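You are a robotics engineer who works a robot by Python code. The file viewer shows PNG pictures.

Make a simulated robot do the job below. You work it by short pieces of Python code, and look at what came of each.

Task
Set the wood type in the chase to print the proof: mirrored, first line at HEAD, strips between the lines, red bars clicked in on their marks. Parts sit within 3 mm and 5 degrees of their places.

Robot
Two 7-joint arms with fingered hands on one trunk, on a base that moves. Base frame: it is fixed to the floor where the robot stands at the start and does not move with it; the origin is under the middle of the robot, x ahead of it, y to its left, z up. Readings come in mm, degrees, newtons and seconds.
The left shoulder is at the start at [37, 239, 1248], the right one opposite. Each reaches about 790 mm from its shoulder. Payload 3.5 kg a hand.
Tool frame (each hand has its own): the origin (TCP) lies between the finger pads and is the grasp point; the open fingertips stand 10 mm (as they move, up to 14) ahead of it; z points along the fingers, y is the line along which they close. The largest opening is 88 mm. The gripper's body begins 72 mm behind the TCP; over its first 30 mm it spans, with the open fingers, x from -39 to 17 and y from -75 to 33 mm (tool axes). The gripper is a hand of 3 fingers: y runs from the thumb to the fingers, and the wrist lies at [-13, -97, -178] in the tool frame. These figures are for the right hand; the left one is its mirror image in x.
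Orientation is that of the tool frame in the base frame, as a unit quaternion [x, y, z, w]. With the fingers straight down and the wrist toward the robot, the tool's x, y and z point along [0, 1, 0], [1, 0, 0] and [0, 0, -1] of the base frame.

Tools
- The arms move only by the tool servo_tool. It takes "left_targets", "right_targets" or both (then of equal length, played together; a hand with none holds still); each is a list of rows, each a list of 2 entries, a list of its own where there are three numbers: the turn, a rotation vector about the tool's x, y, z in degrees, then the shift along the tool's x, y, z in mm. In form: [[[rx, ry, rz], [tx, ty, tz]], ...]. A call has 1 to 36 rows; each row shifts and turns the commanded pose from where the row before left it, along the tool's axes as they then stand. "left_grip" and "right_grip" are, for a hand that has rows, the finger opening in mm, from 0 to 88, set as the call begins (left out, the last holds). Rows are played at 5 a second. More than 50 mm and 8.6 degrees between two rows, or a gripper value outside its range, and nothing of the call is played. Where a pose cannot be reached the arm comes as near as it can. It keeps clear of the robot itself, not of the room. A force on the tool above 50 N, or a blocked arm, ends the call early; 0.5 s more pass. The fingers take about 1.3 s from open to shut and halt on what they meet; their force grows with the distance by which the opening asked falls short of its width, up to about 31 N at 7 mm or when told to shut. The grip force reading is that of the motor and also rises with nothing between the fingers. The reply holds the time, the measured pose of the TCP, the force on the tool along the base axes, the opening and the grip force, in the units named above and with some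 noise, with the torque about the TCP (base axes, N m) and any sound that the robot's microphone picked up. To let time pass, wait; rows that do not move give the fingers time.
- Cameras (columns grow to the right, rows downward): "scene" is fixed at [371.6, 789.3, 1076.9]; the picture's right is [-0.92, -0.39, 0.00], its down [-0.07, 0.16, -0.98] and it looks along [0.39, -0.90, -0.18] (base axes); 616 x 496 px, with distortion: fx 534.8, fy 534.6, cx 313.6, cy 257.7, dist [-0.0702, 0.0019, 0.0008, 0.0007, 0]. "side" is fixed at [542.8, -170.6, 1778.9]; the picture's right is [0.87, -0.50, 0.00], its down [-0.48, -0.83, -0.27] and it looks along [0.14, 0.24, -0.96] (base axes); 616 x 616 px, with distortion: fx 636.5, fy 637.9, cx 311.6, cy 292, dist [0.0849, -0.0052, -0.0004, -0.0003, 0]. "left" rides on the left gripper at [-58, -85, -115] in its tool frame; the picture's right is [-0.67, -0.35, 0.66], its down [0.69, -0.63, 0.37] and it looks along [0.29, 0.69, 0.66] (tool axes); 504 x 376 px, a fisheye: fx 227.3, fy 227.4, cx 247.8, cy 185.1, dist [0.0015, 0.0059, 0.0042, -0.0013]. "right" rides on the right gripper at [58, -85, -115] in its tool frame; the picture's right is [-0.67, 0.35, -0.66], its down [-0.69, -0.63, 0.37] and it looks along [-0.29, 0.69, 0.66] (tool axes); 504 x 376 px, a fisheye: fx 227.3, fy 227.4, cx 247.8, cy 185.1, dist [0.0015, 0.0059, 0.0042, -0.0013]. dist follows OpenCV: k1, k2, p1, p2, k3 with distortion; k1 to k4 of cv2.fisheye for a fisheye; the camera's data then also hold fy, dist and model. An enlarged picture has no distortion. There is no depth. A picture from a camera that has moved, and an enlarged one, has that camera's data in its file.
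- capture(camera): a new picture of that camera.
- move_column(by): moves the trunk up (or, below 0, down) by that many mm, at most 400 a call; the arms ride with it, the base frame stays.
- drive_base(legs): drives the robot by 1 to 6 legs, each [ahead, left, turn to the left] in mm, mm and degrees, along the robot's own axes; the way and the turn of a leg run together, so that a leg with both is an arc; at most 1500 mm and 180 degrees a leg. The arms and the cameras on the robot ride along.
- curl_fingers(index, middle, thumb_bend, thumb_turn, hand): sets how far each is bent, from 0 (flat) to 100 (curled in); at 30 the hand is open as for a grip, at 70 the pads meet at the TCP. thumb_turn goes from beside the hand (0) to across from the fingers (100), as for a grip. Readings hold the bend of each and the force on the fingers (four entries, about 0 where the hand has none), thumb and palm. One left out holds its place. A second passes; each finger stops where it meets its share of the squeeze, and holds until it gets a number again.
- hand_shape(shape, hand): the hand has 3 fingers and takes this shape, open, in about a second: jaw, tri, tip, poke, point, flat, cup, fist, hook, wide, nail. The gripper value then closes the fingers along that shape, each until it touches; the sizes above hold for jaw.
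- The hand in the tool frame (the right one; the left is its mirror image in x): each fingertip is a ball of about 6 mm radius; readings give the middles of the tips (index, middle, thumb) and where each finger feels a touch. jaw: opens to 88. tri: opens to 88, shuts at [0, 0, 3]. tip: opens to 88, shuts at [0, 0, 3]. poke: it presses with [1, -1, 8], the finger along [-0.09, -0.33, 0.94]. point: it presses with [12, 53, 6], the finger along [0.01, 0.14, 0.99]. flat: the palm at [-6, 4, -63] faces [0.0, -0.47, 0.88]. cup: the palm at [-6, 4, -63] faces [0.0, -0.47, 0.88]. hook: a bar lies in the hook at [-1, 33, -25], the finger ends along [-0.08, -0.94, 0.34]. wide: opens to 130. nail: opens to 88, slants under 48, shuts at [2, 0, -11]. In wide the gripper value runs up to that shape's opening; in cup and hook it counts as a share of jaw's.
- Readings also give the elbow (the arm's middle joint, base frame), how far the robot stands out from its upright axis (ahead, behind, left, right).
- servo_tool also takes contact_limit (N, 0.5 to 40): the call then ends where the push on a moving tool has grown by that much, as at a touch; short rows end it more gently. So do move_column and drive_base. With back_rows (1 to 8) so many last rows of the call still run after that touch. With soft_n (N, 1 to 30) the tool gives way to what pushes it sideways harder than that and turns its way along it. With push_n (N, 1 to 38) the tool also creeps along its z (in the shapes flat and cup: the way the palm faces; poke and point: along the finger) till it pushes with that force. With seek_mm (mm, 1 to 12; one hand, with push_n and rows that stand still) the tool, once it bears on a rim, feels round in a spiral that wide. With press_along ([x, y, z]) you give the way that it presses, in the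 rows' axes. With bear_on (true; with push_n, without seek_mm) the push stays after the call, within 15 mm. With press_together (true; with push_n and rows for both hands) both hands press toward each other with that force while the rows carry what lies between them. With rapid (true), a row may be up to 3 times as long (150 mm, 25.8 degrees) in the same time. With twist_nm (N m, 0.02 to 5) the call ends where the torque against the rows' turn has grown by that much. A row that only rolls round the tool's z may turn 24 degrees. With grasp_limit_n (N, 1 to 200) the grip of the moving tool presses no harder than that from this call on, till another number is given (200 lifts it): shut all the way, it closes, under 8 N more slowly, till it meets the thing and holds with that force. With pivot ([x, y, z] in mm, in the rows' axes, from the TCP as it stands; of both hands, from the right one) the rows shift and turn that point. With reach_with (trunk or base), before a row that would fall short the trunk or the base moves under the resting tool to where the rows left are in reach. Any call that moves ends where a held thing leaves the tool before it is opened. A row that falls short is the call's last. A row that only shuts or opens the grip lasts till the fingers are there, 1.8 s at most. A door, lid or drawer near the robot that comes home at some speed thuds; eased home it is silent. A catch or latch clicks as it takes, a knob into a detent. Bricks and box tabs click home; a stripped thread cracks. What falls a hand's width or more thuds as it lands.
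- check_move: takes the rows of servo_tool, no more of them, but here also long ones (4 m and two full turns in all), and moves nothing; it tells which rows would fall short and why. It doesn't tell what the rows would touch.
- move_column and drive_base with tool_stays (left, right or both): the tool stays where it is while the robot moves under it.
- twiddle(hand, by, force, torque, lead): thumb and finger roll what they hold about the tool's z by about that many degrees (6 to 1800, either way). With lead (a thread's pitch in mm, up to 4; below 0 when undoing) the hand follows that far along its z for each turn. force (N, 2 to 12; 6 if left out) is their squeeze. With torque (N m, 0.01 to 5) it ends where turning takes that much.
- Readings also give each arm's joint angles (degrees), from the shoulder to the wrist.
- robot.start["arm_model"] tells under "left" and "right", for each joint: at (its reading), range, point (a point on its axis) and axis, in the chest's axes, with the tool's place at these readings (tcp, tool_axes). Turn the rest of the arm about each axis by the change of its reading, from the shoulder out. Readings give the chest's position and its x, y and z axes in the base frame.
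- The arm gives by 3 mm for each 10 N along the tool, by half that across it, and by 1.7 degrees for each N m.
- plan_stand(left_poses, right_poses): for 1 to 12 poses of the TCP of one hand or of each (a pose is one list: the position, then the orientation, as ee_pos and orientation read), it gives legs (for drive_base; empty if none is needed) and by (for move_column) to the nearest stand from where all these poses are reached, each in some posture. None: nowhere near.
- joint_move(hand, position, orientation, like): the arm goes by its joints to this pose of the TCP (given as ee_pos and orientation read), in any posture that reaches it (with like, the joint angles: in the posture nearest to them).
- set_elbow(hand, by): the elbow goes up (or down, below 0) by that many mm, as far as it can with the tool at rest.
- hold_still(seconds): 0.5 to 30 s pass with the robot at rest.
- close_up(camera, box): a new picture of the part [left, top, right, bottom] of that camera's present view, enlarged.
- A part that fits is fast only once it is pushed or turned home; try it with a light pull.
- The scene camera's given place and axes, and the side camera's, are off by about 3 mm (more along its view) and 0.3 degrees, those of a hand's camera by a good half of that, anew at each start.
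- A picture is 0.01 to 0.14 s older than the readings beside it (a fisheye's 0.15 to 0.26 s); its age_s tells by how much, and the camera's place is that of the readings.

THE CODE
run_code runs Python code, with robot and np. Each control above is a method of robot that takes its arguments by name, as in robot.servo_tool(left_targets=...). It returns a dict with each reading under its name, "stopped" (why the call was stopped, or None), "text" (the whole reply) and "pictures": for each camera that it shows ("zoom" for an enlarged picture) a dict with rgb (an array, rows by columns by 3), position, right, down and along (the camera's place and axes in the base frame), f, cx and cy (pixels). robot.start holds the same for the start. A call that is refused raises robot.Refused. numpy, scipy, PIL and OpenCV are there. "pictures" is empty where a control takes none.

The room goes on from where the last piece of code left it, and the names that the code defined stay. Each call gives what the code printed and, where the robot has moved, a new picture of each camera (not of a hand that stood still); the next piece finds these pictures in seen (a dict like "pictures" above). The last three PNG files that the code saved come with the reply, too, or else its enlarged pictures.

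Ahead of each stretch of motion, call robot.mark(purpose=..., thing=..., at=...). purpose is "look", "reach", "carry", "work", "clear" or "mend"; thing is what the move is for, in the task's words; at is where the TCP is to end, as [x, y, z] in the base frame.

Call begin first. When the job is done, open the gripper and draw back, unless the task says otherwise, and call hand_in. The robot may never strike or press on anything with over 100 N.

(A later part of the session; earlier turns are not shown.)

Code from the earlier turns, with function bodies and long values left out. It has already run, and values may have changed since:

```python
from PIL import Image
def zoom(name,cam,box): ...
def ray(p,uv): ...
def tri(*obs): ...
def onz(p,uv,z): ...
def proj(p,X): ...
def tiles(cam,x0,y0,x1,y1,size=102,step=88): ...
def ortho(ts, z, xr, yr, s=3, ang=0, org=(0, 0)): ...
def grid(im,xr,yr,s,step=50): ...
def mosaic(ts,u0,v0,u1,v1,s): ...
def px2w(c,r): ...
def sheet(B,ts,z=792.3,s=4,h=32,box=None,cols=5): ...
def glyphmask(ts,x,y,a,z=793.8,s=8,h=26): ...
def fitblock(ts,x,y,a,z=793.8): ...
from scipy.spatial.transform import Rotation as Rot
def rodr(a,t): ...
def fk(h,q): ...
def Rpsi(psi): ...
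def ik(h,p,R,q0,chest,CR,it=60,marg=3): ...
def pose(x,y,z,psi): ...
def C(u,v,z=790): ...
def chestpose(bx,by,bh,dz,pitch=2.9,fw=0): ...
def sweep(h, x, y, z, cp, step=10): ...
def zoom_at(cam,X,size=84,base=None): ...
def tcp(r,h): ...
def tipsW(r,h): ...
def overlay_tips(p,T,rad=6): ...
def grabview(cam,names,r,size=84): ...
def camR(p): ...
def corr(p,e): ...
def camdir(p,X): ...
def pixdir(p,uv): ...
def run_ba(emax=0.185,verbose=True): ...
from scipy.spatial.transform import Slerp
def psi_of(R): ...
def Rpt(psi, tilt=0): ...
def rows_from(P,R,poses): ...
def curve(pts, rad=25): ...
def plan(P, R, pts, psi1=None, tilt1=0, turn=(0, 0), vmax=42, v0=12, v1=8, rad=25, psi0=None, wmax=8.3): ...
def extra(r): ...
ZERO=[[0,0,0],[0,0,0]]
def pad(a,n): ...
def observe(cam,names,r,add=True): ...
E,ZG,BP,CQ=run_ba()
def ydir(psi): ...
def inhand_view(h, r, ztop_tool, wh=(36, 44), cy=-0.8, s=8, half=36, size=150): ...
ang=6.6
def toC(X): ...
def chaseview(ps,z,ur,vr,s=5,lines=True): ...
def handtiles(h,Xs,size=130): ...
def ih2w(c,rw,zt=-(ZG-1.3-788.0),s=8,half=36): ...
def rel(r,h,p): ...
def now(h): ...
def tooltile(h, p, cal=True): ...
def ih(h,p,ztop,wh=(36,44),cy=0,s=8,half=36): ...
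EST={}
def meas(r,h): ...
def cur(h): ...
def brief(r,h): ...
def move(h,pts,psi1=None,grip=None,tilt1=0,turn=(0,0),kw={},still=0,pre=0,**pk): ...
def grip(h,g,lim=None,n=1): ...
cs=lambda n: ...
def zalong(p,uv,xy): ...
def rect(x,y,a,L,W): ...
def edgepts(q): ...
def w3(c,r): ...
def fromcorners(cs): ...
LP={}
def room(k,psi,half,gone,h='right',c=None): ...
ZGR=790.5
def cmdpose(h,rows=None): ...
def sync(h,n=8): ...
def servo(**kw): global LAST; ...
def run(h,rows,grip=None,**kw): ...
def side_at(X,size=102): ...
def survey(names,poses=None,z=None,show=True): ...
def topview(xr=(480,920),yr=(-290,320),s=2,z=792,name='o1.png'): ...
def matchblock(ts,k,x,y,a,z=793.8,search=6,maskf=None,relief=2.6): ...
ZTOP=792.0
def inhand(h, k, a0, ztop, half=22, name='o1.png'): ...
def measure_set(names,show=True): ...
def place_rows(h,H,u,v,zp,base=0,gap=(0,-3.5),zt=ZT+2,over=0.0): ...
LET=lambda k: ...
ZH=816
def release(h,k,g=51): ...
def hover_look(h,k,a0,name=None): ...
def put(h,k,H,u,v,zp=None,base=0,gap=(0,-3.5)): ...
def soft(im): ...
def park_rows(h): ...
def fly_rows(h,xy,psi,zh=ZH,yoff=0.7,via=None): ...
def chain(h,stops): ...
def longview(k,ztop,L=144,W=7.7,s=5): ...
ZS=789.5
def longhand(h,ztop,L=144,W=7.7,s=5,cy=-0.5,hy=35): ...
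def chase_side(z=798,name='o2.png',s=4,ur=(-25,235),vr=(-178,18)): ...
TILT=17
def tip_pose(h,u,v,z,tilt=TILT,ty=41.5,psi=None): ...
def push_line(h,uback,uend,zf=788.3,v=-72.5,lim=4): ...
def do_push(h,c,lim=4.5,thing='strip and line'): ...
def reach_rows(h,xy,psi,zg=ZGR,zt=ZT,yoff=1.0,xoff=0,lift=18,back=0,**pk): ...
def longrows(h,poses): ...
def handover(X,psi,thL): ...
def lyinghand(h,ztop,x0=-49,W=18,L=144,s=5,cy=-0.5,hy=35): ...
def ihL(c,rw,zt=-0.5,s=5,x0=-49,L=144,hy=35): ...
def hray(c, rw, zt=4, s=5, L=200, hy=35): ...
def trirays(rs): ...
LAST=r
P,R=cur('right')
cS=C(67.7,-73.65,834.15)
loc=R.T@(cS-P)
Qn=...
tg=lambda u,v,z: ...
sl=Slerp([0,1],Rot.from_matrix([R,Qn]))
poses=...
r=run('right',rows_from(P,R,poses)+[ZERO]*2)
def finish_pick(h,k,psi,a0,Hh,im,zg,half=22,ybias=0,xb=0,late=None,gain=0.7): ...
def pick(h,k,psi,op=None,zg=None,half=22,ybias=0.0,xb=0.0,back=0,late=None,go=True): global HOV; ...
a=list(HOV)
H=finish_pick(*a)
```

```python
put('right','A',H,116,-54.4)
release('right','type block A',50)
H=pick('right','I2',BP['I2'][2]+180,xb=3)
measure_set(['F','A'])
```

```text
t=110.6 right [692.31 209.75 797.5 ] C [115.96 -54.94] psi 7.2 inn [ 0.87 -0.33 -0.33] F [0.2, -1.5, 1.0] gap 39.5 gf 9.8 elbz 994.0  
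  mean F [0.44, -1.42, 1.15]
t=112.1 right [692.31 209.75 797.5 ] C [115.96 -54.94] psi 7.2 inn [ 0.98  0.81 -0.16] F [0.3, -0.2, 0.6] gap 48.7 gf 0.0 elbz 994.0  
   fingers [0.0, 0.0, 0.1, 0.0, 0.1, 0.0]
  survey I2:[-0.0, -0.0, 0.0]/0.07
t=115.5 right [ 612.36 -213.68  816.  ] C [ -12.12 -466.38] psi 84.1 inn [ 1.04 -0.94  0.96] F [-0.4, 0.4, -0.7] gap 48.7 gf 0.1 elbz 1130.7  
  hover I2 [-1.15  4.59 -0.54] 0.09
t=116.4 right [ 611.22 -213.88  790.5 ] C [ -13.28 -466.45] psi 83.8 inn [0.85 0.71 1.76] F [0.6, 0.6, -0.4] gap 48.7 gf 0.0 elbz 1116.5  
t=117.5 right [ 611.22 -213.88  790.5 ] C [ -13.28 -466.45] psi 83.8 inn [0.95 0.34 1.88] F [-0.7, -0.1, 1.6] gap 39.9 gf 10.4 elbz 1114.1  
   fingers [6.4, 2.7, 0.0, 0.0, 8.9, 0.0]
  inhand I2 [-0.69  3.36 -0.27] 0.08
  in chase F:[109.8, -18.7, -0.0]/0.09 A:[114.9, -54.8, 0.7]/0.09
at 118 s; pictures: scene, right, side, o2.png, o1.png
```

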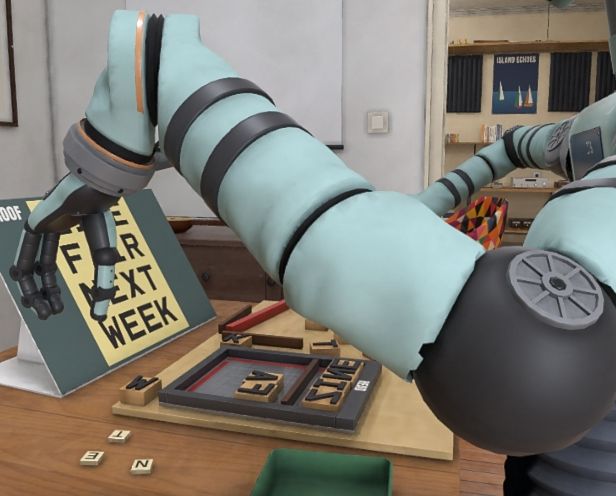

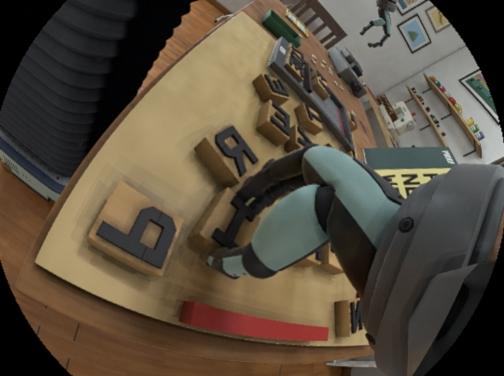

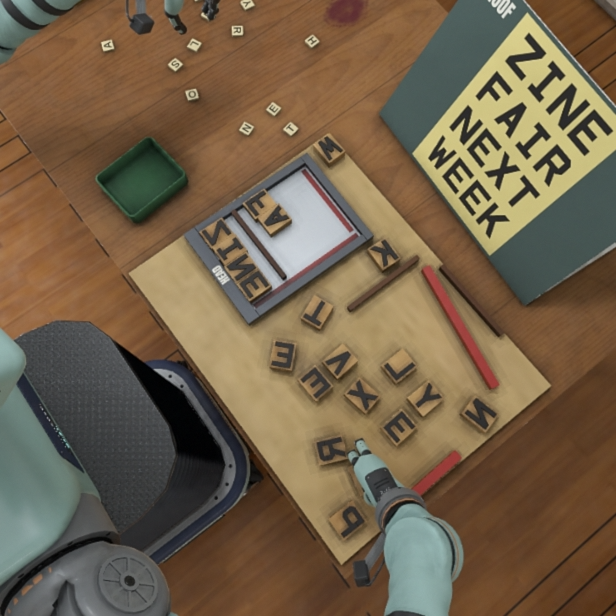

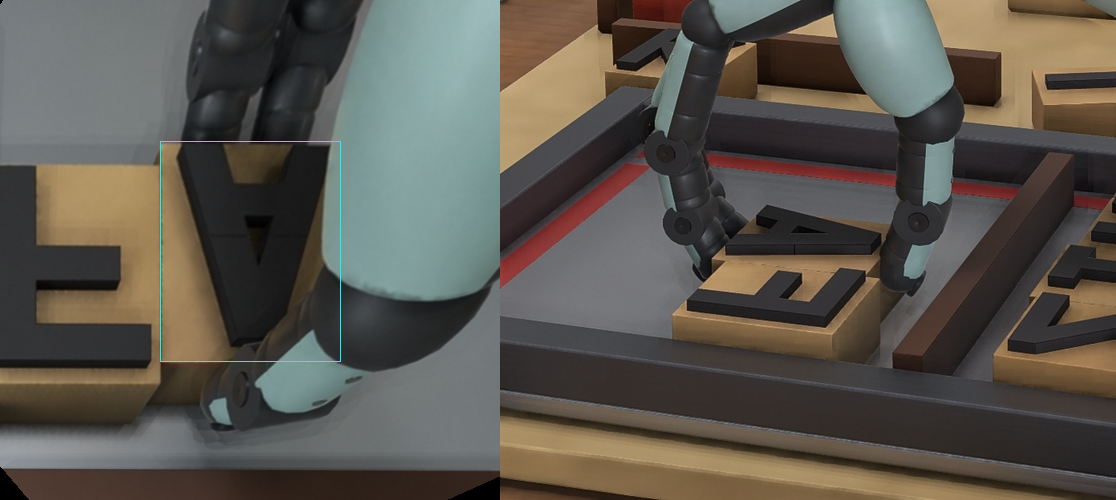

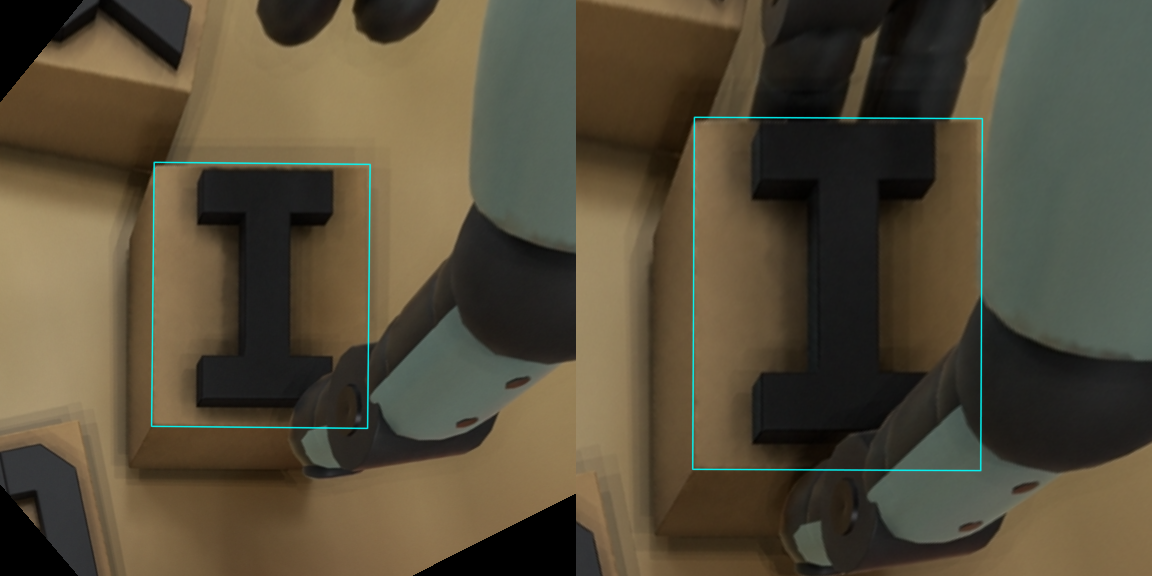

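```python
def zplace(h): return 0.5*(EST[h]['Pm'][2]+cur(h)[0][2])+6.8
put('right','I2',H,116,-90.3,zp=zplace('right'))
release('right','type block I',50)
H=pick('right','R',BP['R'][2]-180)
measure_set(['F','A','I2'])
```

```text
t=121.2 right [697.49 171.38 798.24] C [116.7  -93.66] psi 6.9 inn [1.15 1.24 1.71] F [-0.5, -2.2, 1.5] gap 38.5 gf 10.3 elbz 996.3  
  mean F [-0.1, -1.53, 0.88]
t=122.7 right [697.49 171.38 798.24] C [116.7  -93.66] psi 6.9 inn [1.03 1.67 1.39] F [-0.9, 1.0, -0.2] gap 49.9 gf 0.0 elbz 996.3  
   fingers [0.0, 0.1, 0.1, 0.0, 0.0, 0.1]
  survey R:[10.8, 0.9, -8.6]/0.73
Traceback (most recent call last):
  File "code65", line 5, in <module>
    H=pick('right','R',BP['R'][2]-180)
  File "code63", line 25, in pick
    assert t.startswith('every row'),t
           ~~~~~~~~~~~~^^^^^^^^^^^^^
AssertionError: right hand would fall short: row 10, 11 (row 10: joint 4, 6 at its end (1 is at the shoulder); short by 28.0 mm and 2.0 degrees; the last pose is in reach with the trunk moved by 50.0 mm; with reach_with the robot looks for a place from which the rows are in reach)
right fingertips at the last pose, as now bent (base frame): [[618.0, -159.0, 813.0], [614.0, -174.0, 813.0], [556.0, -146.0, 813.0]]
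at 123 s; pictures: scene, right, side, o2.png
```

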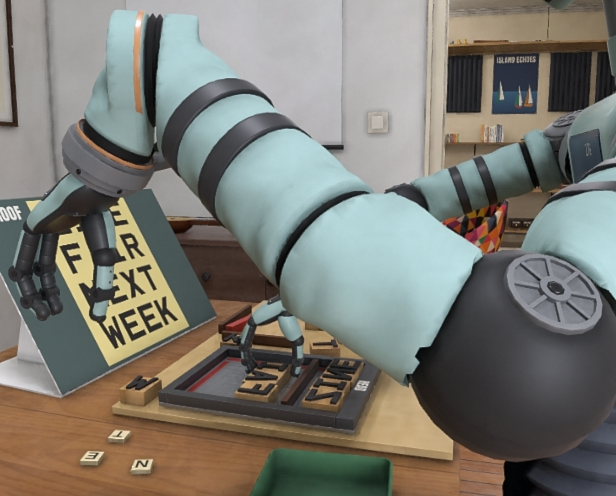

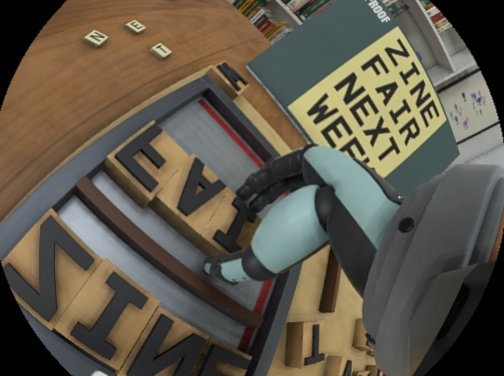

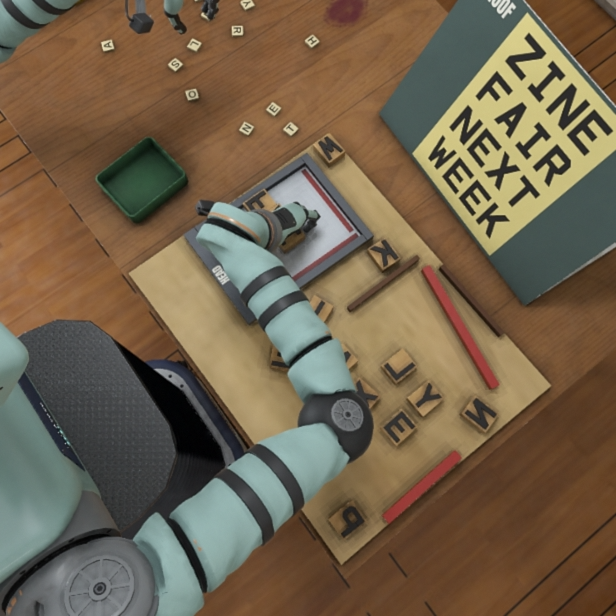

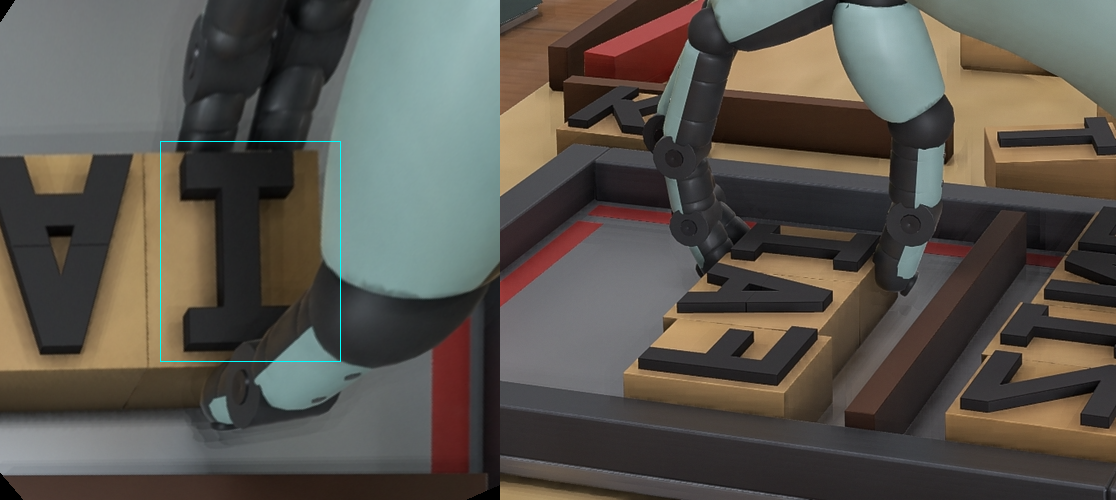

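```python
robot.mark(purpose='reach',thing='type block R',at=[585,-155,790])
r=robot.move_column(by=50);LAST=r;print(r['stopped'],r['right_ee_pos'],r['left_ee_pos'],r['chest position'],r['right_elbow'])
for h in('left','right'):
    EST[h]['P'],EST[h]['R']=meas(r,h);sync(h,6)
H=pick('right','R',BP['R'][2]-180)
measure_set(['F','A','I2'])
```

```text
None [698.8, 173.3, 847.3] [721.2, 481.5, 1008.3] [209.5, 47.8, 1154.2] [508.9, -117.3, 962.7]
sync left [-1.62 -1.11  1.68] [-0.31  0.16 -0.1 ] rms 0.23
sync right [-0.48 -1.72  0.42] [-0.1  -0.18  0.26] rms 0.23
  survey R:[-0.0, 0.0, 0.0]/0.09
t=126.8 right [ 585.96 -155.06  816.  ] C [ -31.61 -405.11] psi -16.7 inn [ 1.13 -0.45 -0.02] F [0.7, -0.8, 0.6] gap 49.9 gf 0.0 elbz 914.7  
  hover R [-0.12  1.61  0.47] 0.13
t=127.7 right [ 586.68 -154.1   790.5 ] C [ -30.79 -404.24] psi -16.5 inn [ 0.1  -0.02  0.08] F [-0.3, 0.0, -0.3] gap 49.9 gf 0.1 elbz 914.6  
t=128.8 right [ 586.68 -154.1   790.5 ] C [ -30.79 -404.24] psi -16.5 inn [-0.02  0.21  0.21] F [0.1, -0.4, -0.3] gap 39.2 gf 9.9 elbz 919.2  
   fingers [5.9, 2.7, 0.1, 0.1, 8.5, 0.0]
  inhand R [-1.08 -0.2   0.73] 0.14
  in chase F:[109.8, -18.8, 0.1]/0.09 A:[115.1, -54.9, 1.2]/0.09 I2:[116.0, -90.9, 1.2]/0.06
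at 129 s; pictures: scene, right, left, side, o1.png
```

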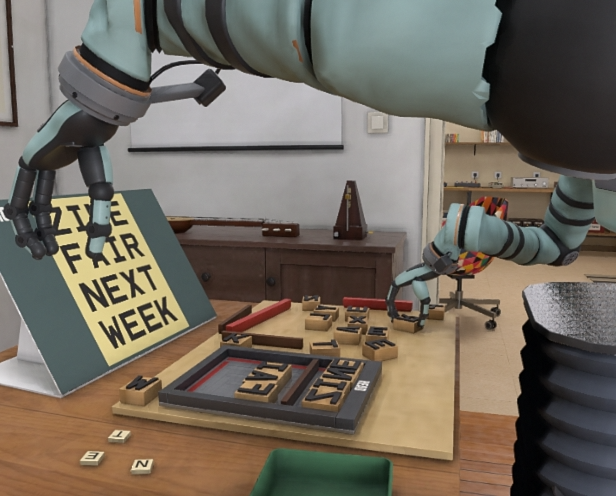

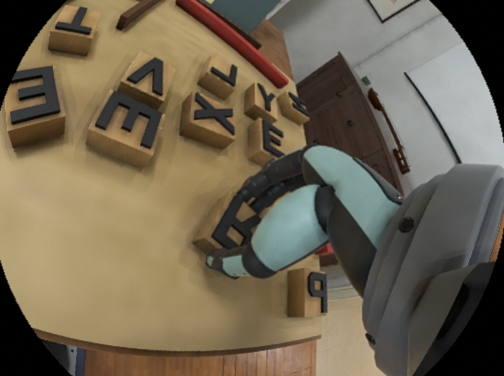

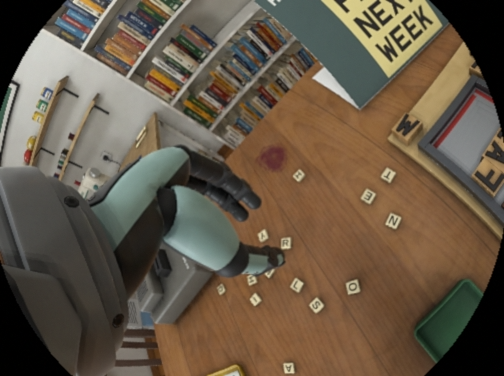

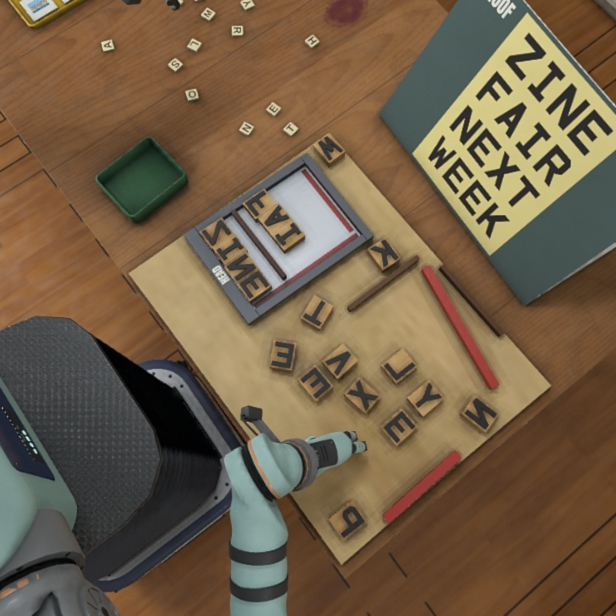

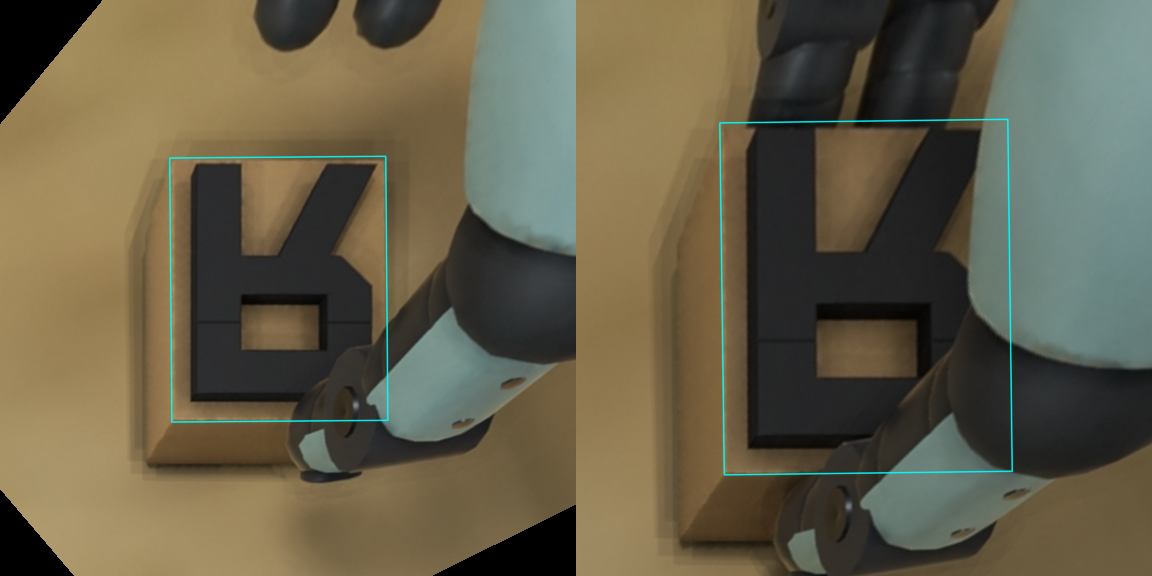

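```python
H[2]=0.2
put('right','R',H,116,-126.3,zp=zplace('right'),gap=(0,-4.5))
release('right','type block R',50)
def chain(h,stops):
    P,R=cur(h);rows=[]
    for s in stops:
        p=np.array(s[0],float);Q=Rpt(s[1],s[2] if len(s)>2 else 0);rows+=rows_from(P,R,[(p,Q)]);P,R=p,Q
    return robot.check_move(**{h+'_targets':rows})['text'].split('\n')[0]
up=(cur('right')[0]+[0,0,40],7)
tp=lambda u:(tip_pose('right',u,-72.5,788.3)[0],ang,TILT)
print('S3',chain('right',[up,([898,-66,840],8),([898,-66,787],8),([898,-66,840],8),(C(165,-73,840),10),(C(165,-73,793),10),tp(180),tp(110)]))
print('S2',chain('right',[up,([785,27,840],98),([785,27,787],98),([785,27,840],98),(C(190,-73,840),10),(C(190,-73,793),10),tp(200),tp(160)]))
print('N2',chain('right',[up,([809,-221,840],-69),([809,-221,790],-69),(C(145,-18,840),7),(C(145,-18,797),7)]))
print('N2b',chain('right',[up,([809,-221,840],111),([809,-221,790],111),(C(145,-18,840),7),(C(145,-18,797),7)]))
print('E1',chain('right',[up,([692,-177,840],10),([692,-177,790],10),([668,-109,840],108),([668,-109,790],108),([674,38,790],29)]))
```

```text
t=132.1 right [701.6  139.19 797.41] C [ 117.08 -126.11] psi 6.4 inn [0.2  0.17 0.44] F [0.2, -0.1, 2.7] gap 38.1 gf 9.8 elbz 945.0  
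  mean F [-0.08, -0.17, 1.81]
t=133.4 right [701.6  139.19 797.41] C [ 117.08 -126.11] psi 6.4 inn [ 0.85  0.28 -0.39] F [-0.4, -0.2, 0.6] gap 50.4 gf 0.1 elbz 945.0  
   fingers [0.1, 0.1, 0.0, 0.1, 0.1, 0.0]
S3 every row is in reach
S2 every row is in reach
N2 every row is in reach
N2b right hand would fall short: row 2, 3 (row 2: the arm is stretched; short by 3.0 mm and 1.0 degrees; another posture of the arm reaches the last pose; with reach_with the robot looks for a place from which the rows are in reach)
E1 every row is in reach
at 133 s; pictures: scene, right, side, o2.png
```

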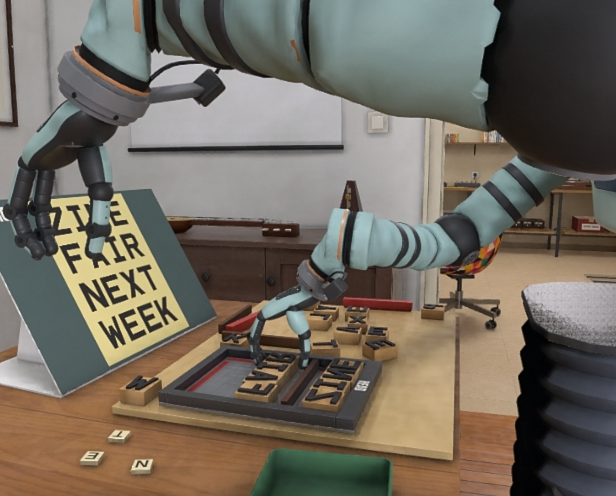

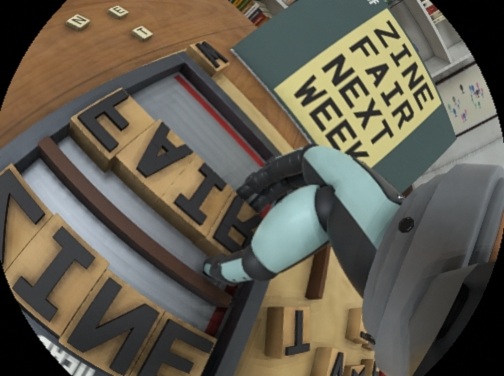

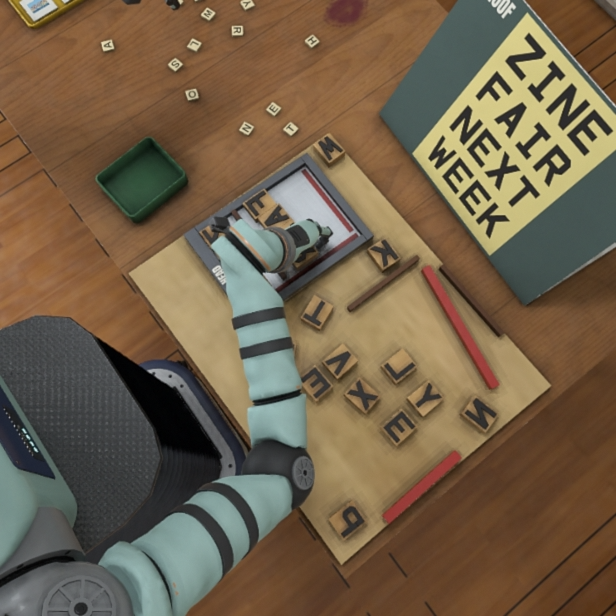

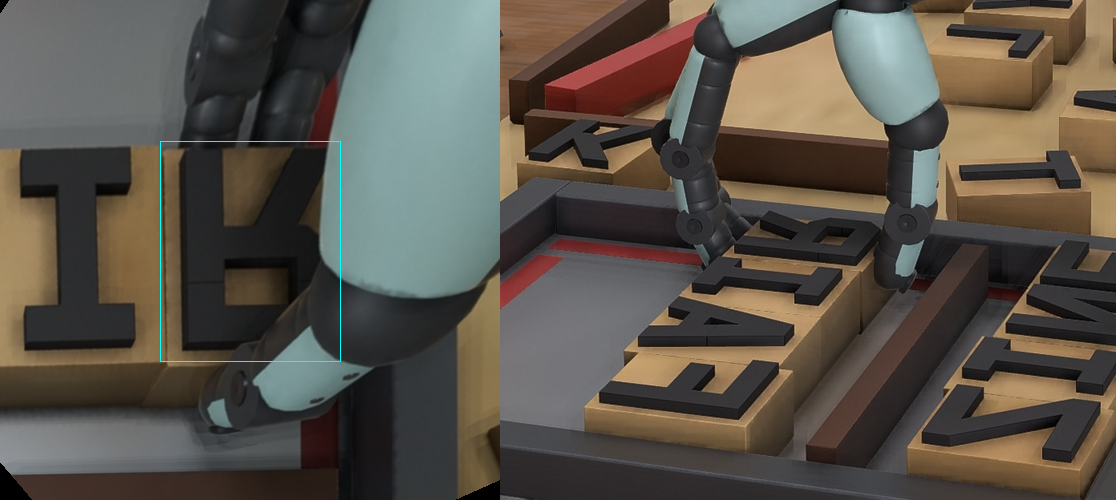

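```python
def pick_long(h,k,psi,ztop,zg,op,L=144,W=7.7,xoff=0,back=0,thing='strip',zh=ZH,pre_op=None):
    robot.mark(purpose='reach',thing=thing,at=[*LP[k][:2].round().tolist(),round(zg)])
    rows,g=reach_rows(h,LP[k],psi,zg=zh,zt=840,yoff=0.7,xoff=xoff,back=back,v1=4)
    t=robot.check_move(**{h+'_targets':rows})['text'];assert t.startswith('every'),t
    r=run(h,rows+[ZERO]*2,grip=pre_op)
    Image.fromarray(lyinghand(h,ztop-EST[h]['Pm'][2],x0=xoff,W=W,L=L,cy=-0.7)).save('o1.png')
def down_grip(h,zg,op,dy=0,dx=0,dpsi=0,g=0,lim=8):
    P,R=cur(h);psi=psi_of(R);t=np.r_[P[:2],zg]+dy*R[:,1]+dx*R[:,0];t[2]=zg;Q=Rpsi(psi+dpsi)
    n=max(1,int(np.ceil(abs(op-LAST[h+'_finger_gap'])/13)));P1=np.r_[t[:2],P[2]-8]
    poses=[(P+(P1-P)*(i+1)/n,Q) for i in range(n)]+plan(P1,Q,[t],vmax=10,v0=5,v1=5)
    r=run(h,rows_from(P,R,poses),grip=op);assert not r['stopped']
    r=grip(h,g,lim);print(r[h+'_fingertips'],EST[h]['Pm']);return r
Image.fromarray(longview('S3',ZS)).save('o2.png')
pick_long('right','S3',LP['S3'][2]+90,ZS,787,20)
measure_set(['F','A','I2','R'])
```

```text
t=136.1 right [898.98 -65.86 816.  ] C [ 289.58 -352.48] psi 8.3 inn [-0.24  1.29 -0.41] F [-0.6, -0.4, -0.1] gap 50.6 gf 0.1 elbz 1016.2  
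  in chase F:[109.8, -18.8, 0.1]/0.09 A:[115.1, -54.9, 1.2]/0.09 I2:[115.9, -90.9, 1.2]/0.07 R:[115.7, -126.8, 0.6]/0.09
at 136 s; pictures: scene, right, side, o2.png, o1.png
```

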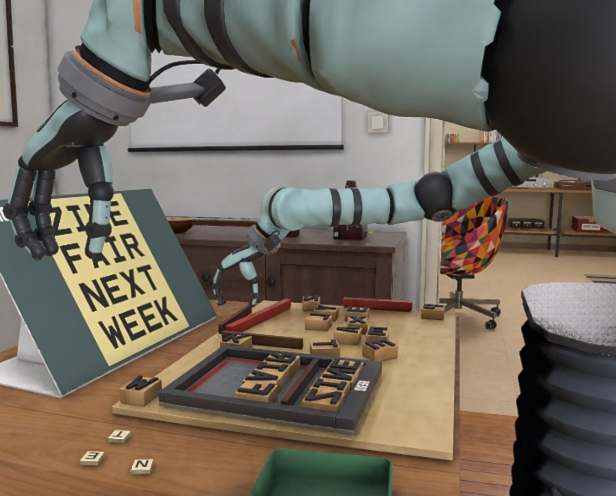

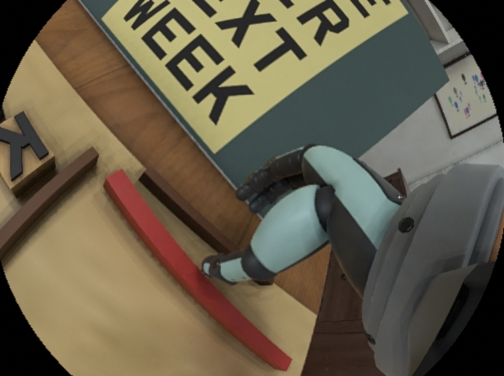

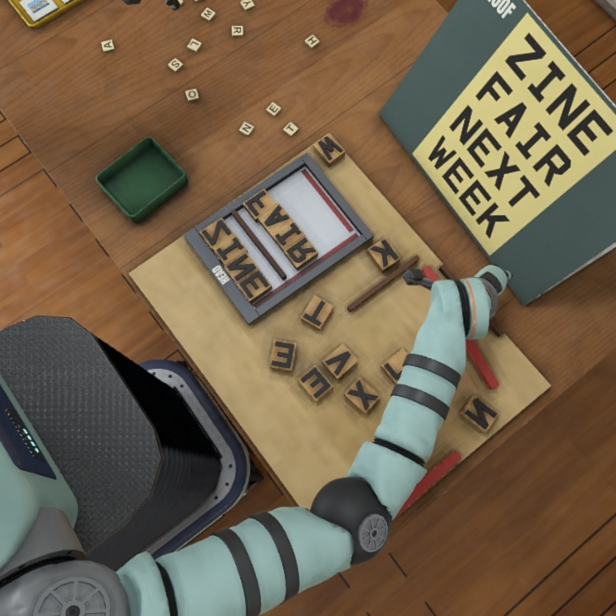

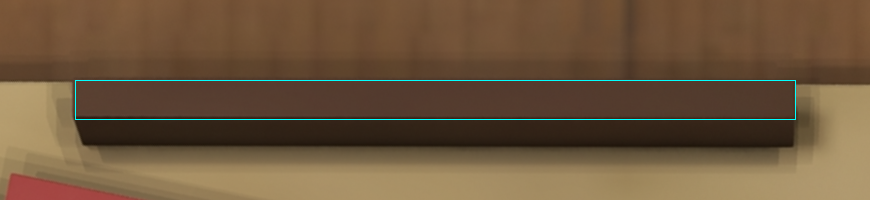

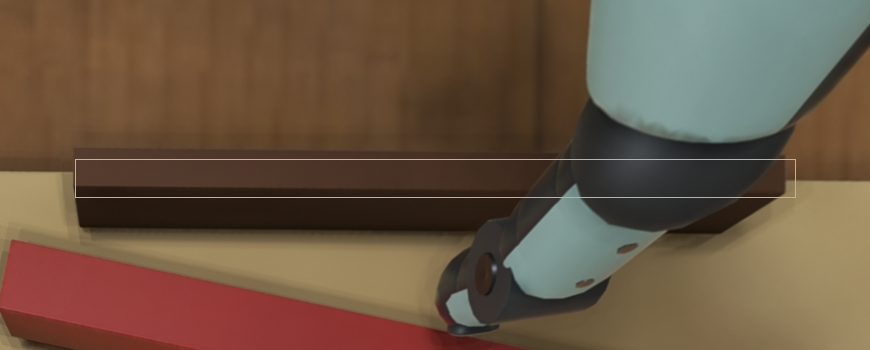

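```python
r=down_grip('right',788,19,dy=2.2,dpsi=2.0)
Image.fromarray(longhand('right',ZS-EST['right']['Pm'][2])).save('o1.png')
```

```text
t=138.0 right [901.15 -65.55 788.  ] C [ 291.78 -352.42] psi 10.3 inn [-0.36  0.35  0.69] F [0.1, 0.3, -0.5] gap 18.2 gf 0.0 elbz 1009.0  
t=139.1 right [901.15 -65.55 788.  ] C [ 291.78 -352.42] psi 10.3 inn [-0.72  0.24  0.73] F [-0.6, -0.7, 0.8] gap 2.6 gf 8.3 elbz 1008.5  
   fingers [3.7, 2.2, 0.0, 0.1, 6.0, 0.0]
[[4.8, 8.1, 2.7], [-9.1, 7.3, 3.6], [-0.1, -8.1, 3.3]] [900.44 -65.31 788.73]
at 139 s; pictures: scene, right, side, o1.png
```

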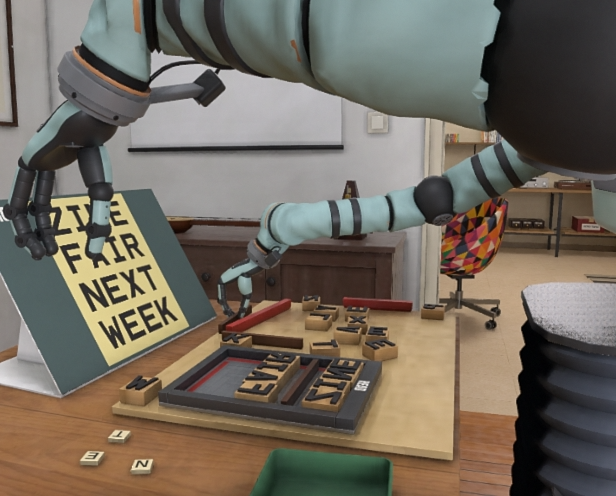

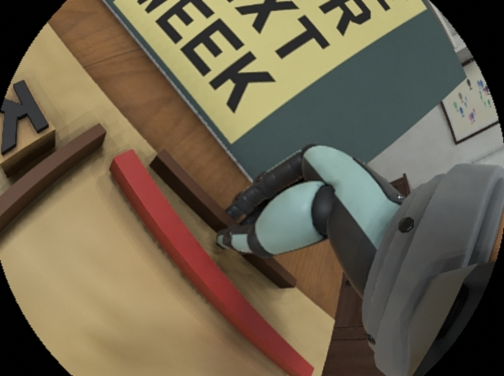

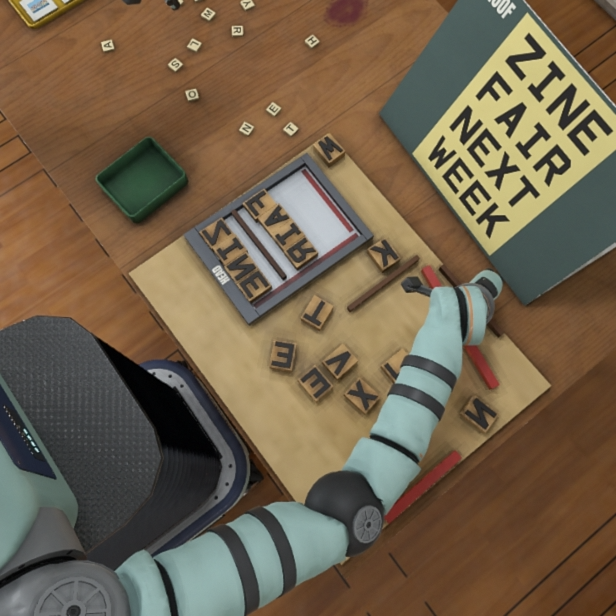

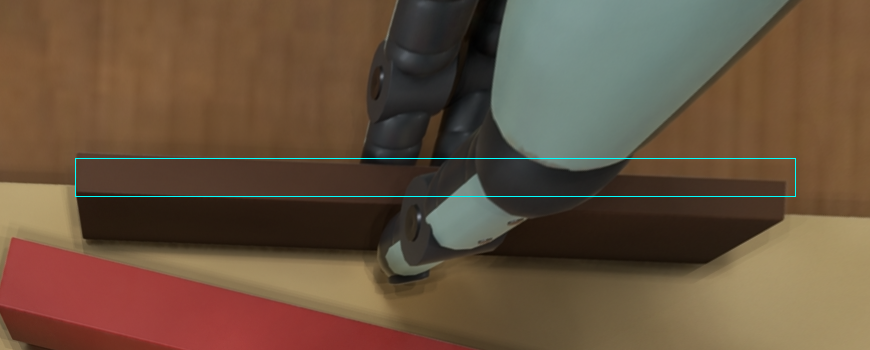

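```python
H=np.array([-1.1,0.0,-2.4])
robot.mark(purpose='carry',thing='strip',at=C(165,-73,795).round().tolist())
rows,c=place_rows('right',H,164.5,-73.2,788.4+6.5,gap=(0,-5),zt=836)
t=robot.check_move(right_targets=rows)['text'];assert t.startswith('every'),t
r=run('right',rows+[ZERO]*2);print(r['right_mean force'],EST['right']['Pm'])
Image.fromarray(longhand('right',0.5)).save('o1.png')
chase_side(795.5)
Image.fromarray(zoom_at('scene',c,130)['rgb']).save('o3.png')
```

```text
t=142.5 right [743.71 197.36 794.9 ] C [165.6  -73.15] psi 9.0 inn [-1.13 -0.51  0.3 ] F [-0.1, -0.7, 2.4] gap 2.6 gf 7.7 elbz 983.0  
[-0.06, -0.99, 1.92] [742.58 196.86 795.2 ]
at 143 s; pictures: scene, right, side, o1.png, o2.png, o3.png
```

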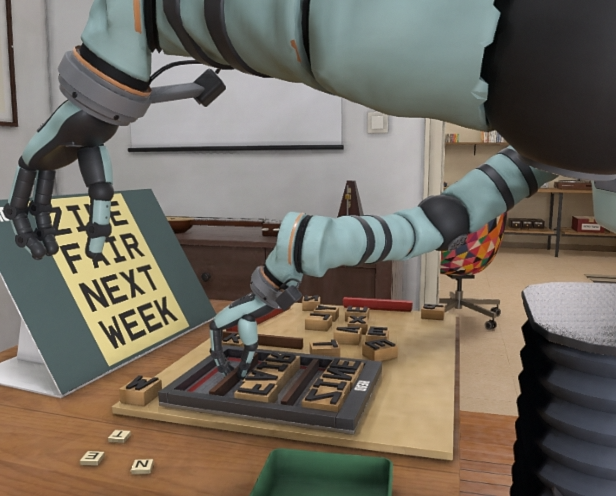

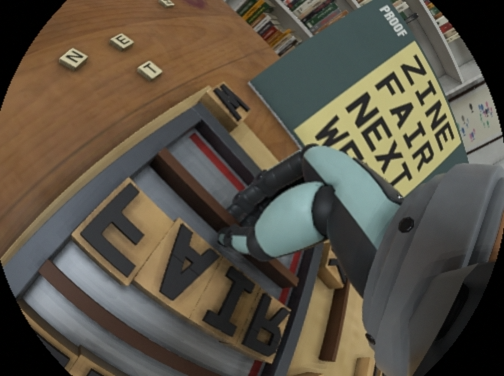

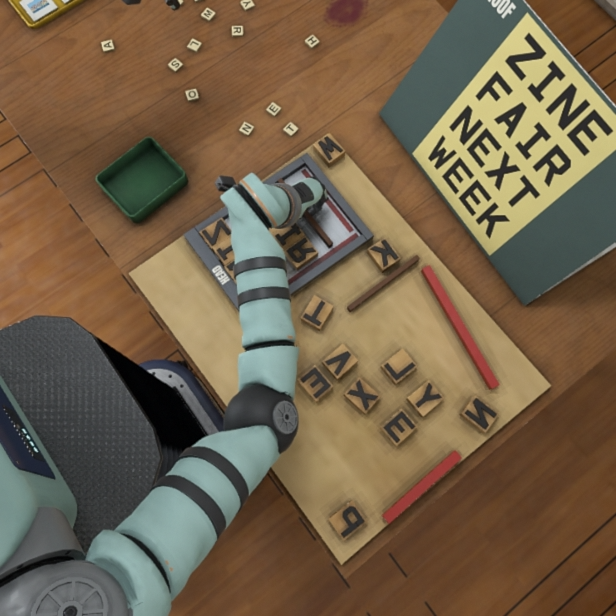

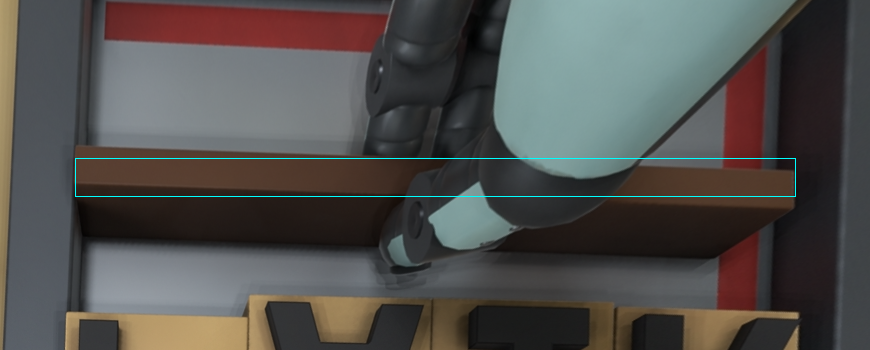

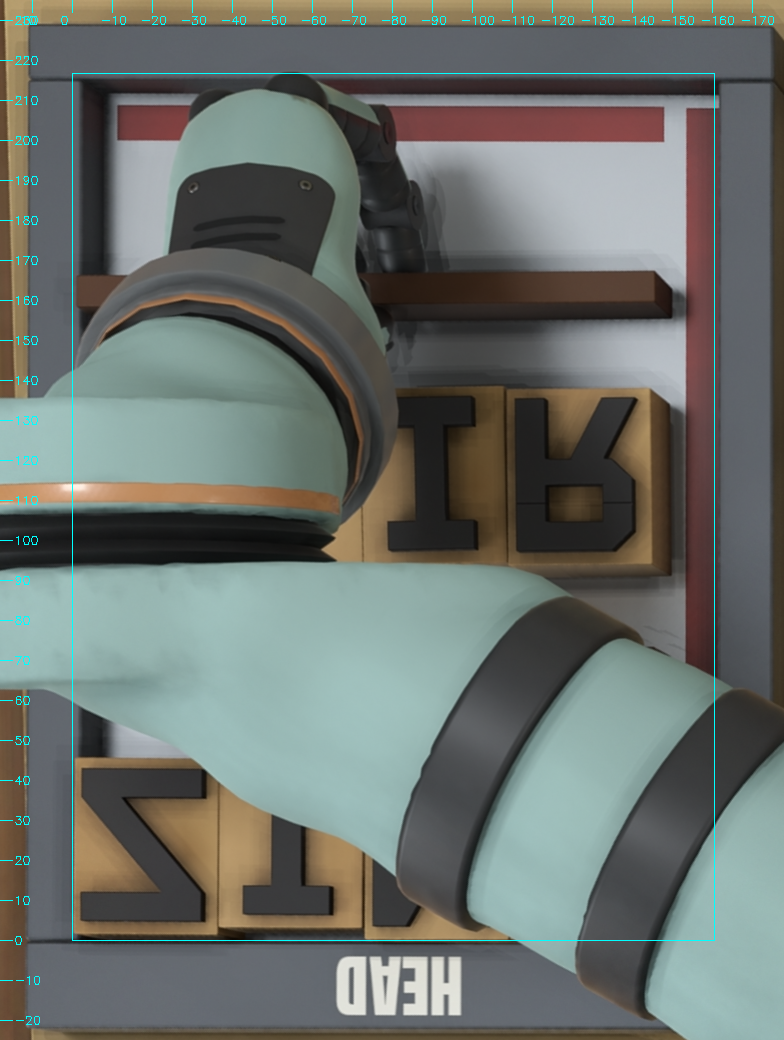

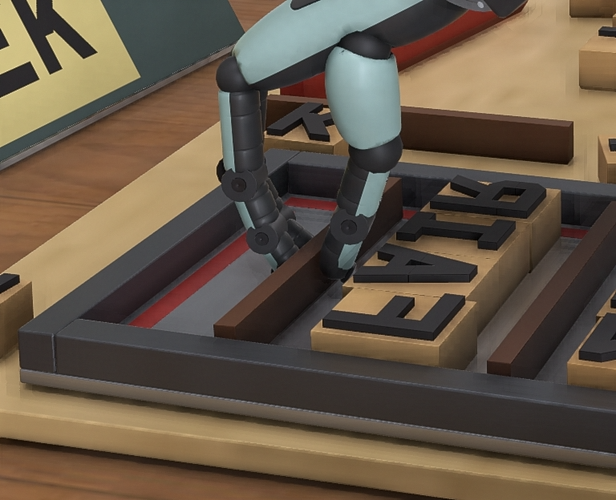

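```python
release('right','strip',15)
P,R=cur('right')
robot.mark(purpose='clear',thing='strip',at=(P+[0,0,25]).round().tolist())
r=move('right',[P+[0,0,25]],None,v0=8,v1=10)
c=push_line('right',168,104)
```

```text
t=143.9 right [743.71 197.36 794.9 ] C [165.6  -73.15] psi 9.0 inn [ 0.16  0.85 -0.81] F [1.1, -0.2, -0.5] gap 12.0 gf 0.0 elbz 985.0  
   fingers [0.1, 0.1, 0.0, 0.0, 0.1, 0.0]
t=144.7 right [743.71 197.36 819.9 ] C [165.6  -73.15] psi 9.0 inn [-0.17  0.11  0.49] F [-0.4, -0.4, 0.1] gap 12.0 gf 0.0 elbz 989.4  
t=145.9 right [718.22 197.39 803.59] C [140.28 -70.2 ] psi 6.6 inn [-1.1   1.8   1.22] F [1.0, -0.3, -0.9] gap 70.3 gf 0.0 elbz 1011.5  
[[6.0, 42.1, 3.3], [-8.8, 42.1, 2.2], [0.3, -43.5, 1.9]] [179.34 -69.67] [788.85 789.94 815.17]
at 146 s; pictures: scene, right, side, o3.png
```

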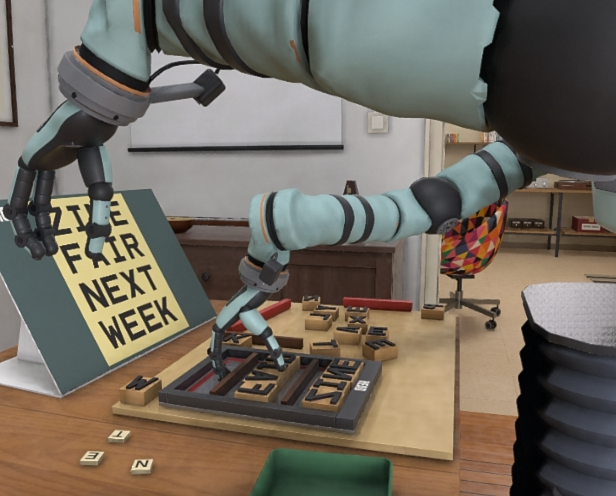

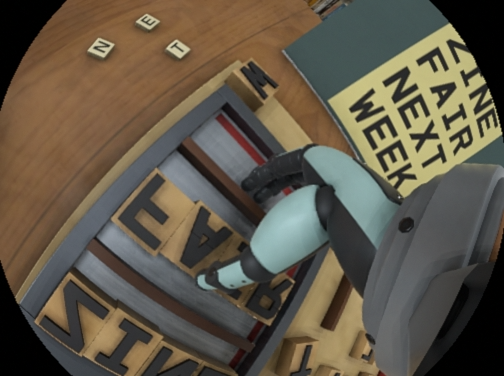

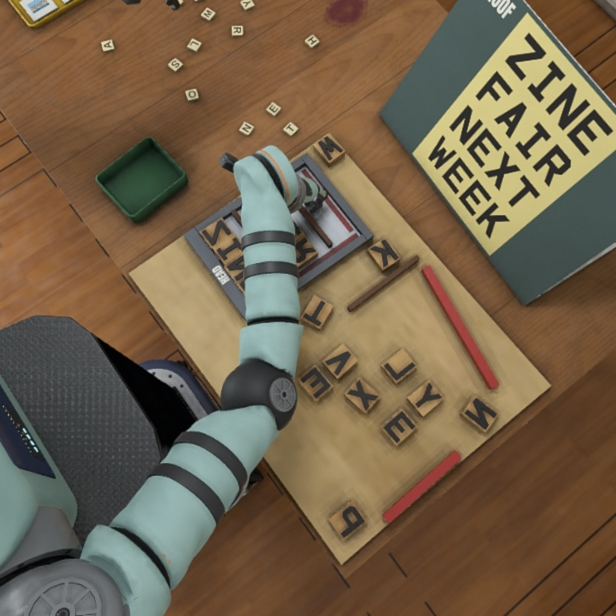

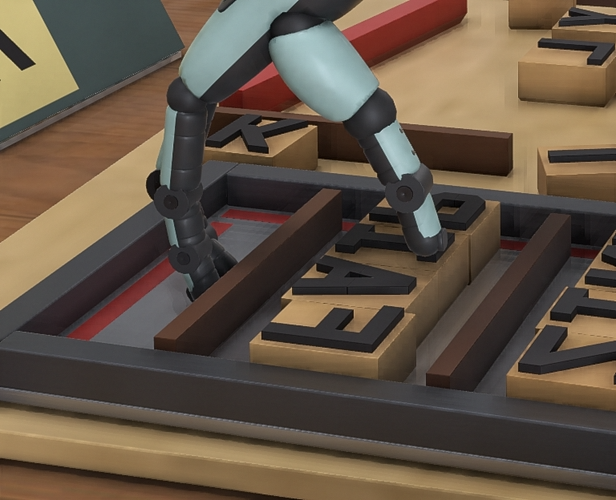

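```python
def do_push(h,c,lim=4.5,thing='strips and line',back=13):
    robot.mark(purpose='work',thing=thing,at=c.round().tolist())
    P,R=cur(h);n=int(np.ceil(np.linalg.norm(c-P)/4.5));d=(c-P)*[1,1,0];d/=np.linalg.norm(d)
    poses=[(np.r_[(P+(c-P)*(i+1)/n)[:2],c[2]],R) for i in range(n)]+[(c-d*back*f,R) for f in(0.3,0.7,1)]
    r=run(h,rows_from(P,R,poses),contact_limit=lim,back_rows=3);print(toC(tipsW(r,h)[:2].mean(0)),r[h+'_finger forces'])
    return r
r=do_push('right',c+[0,0,-1]-1.5*ydir(ang+90))
Image.fromarray(zoom_at('scene',C(80,-60),130)['rgb']).save('o3.png')
ps=handtiles('right',[C(u,v,798) for u in(10,60,100) for v in(-10,-70,-140)],150)
Image.fromarray(chaseview(ps,798,(-25,140),(-175,20),5)).save('o1.png')
```

```text
t=150.9 right [656.77 189.03 802.59] C [ 78.28 -71.44] psi 6.6 inn [11.34  3.18  0.25] F [0.6, 0.7, -0.1] gap 71.4 gf 0.0 elbz 979.3  ['a touch in row 16; it went on from row 18']
[128.95 -71.32] [0.0, 0.0, 0.0, 0.1, 0.0, 0.0]
at 151 s; pictures: scene, right, side, o3.png, o1.png
```

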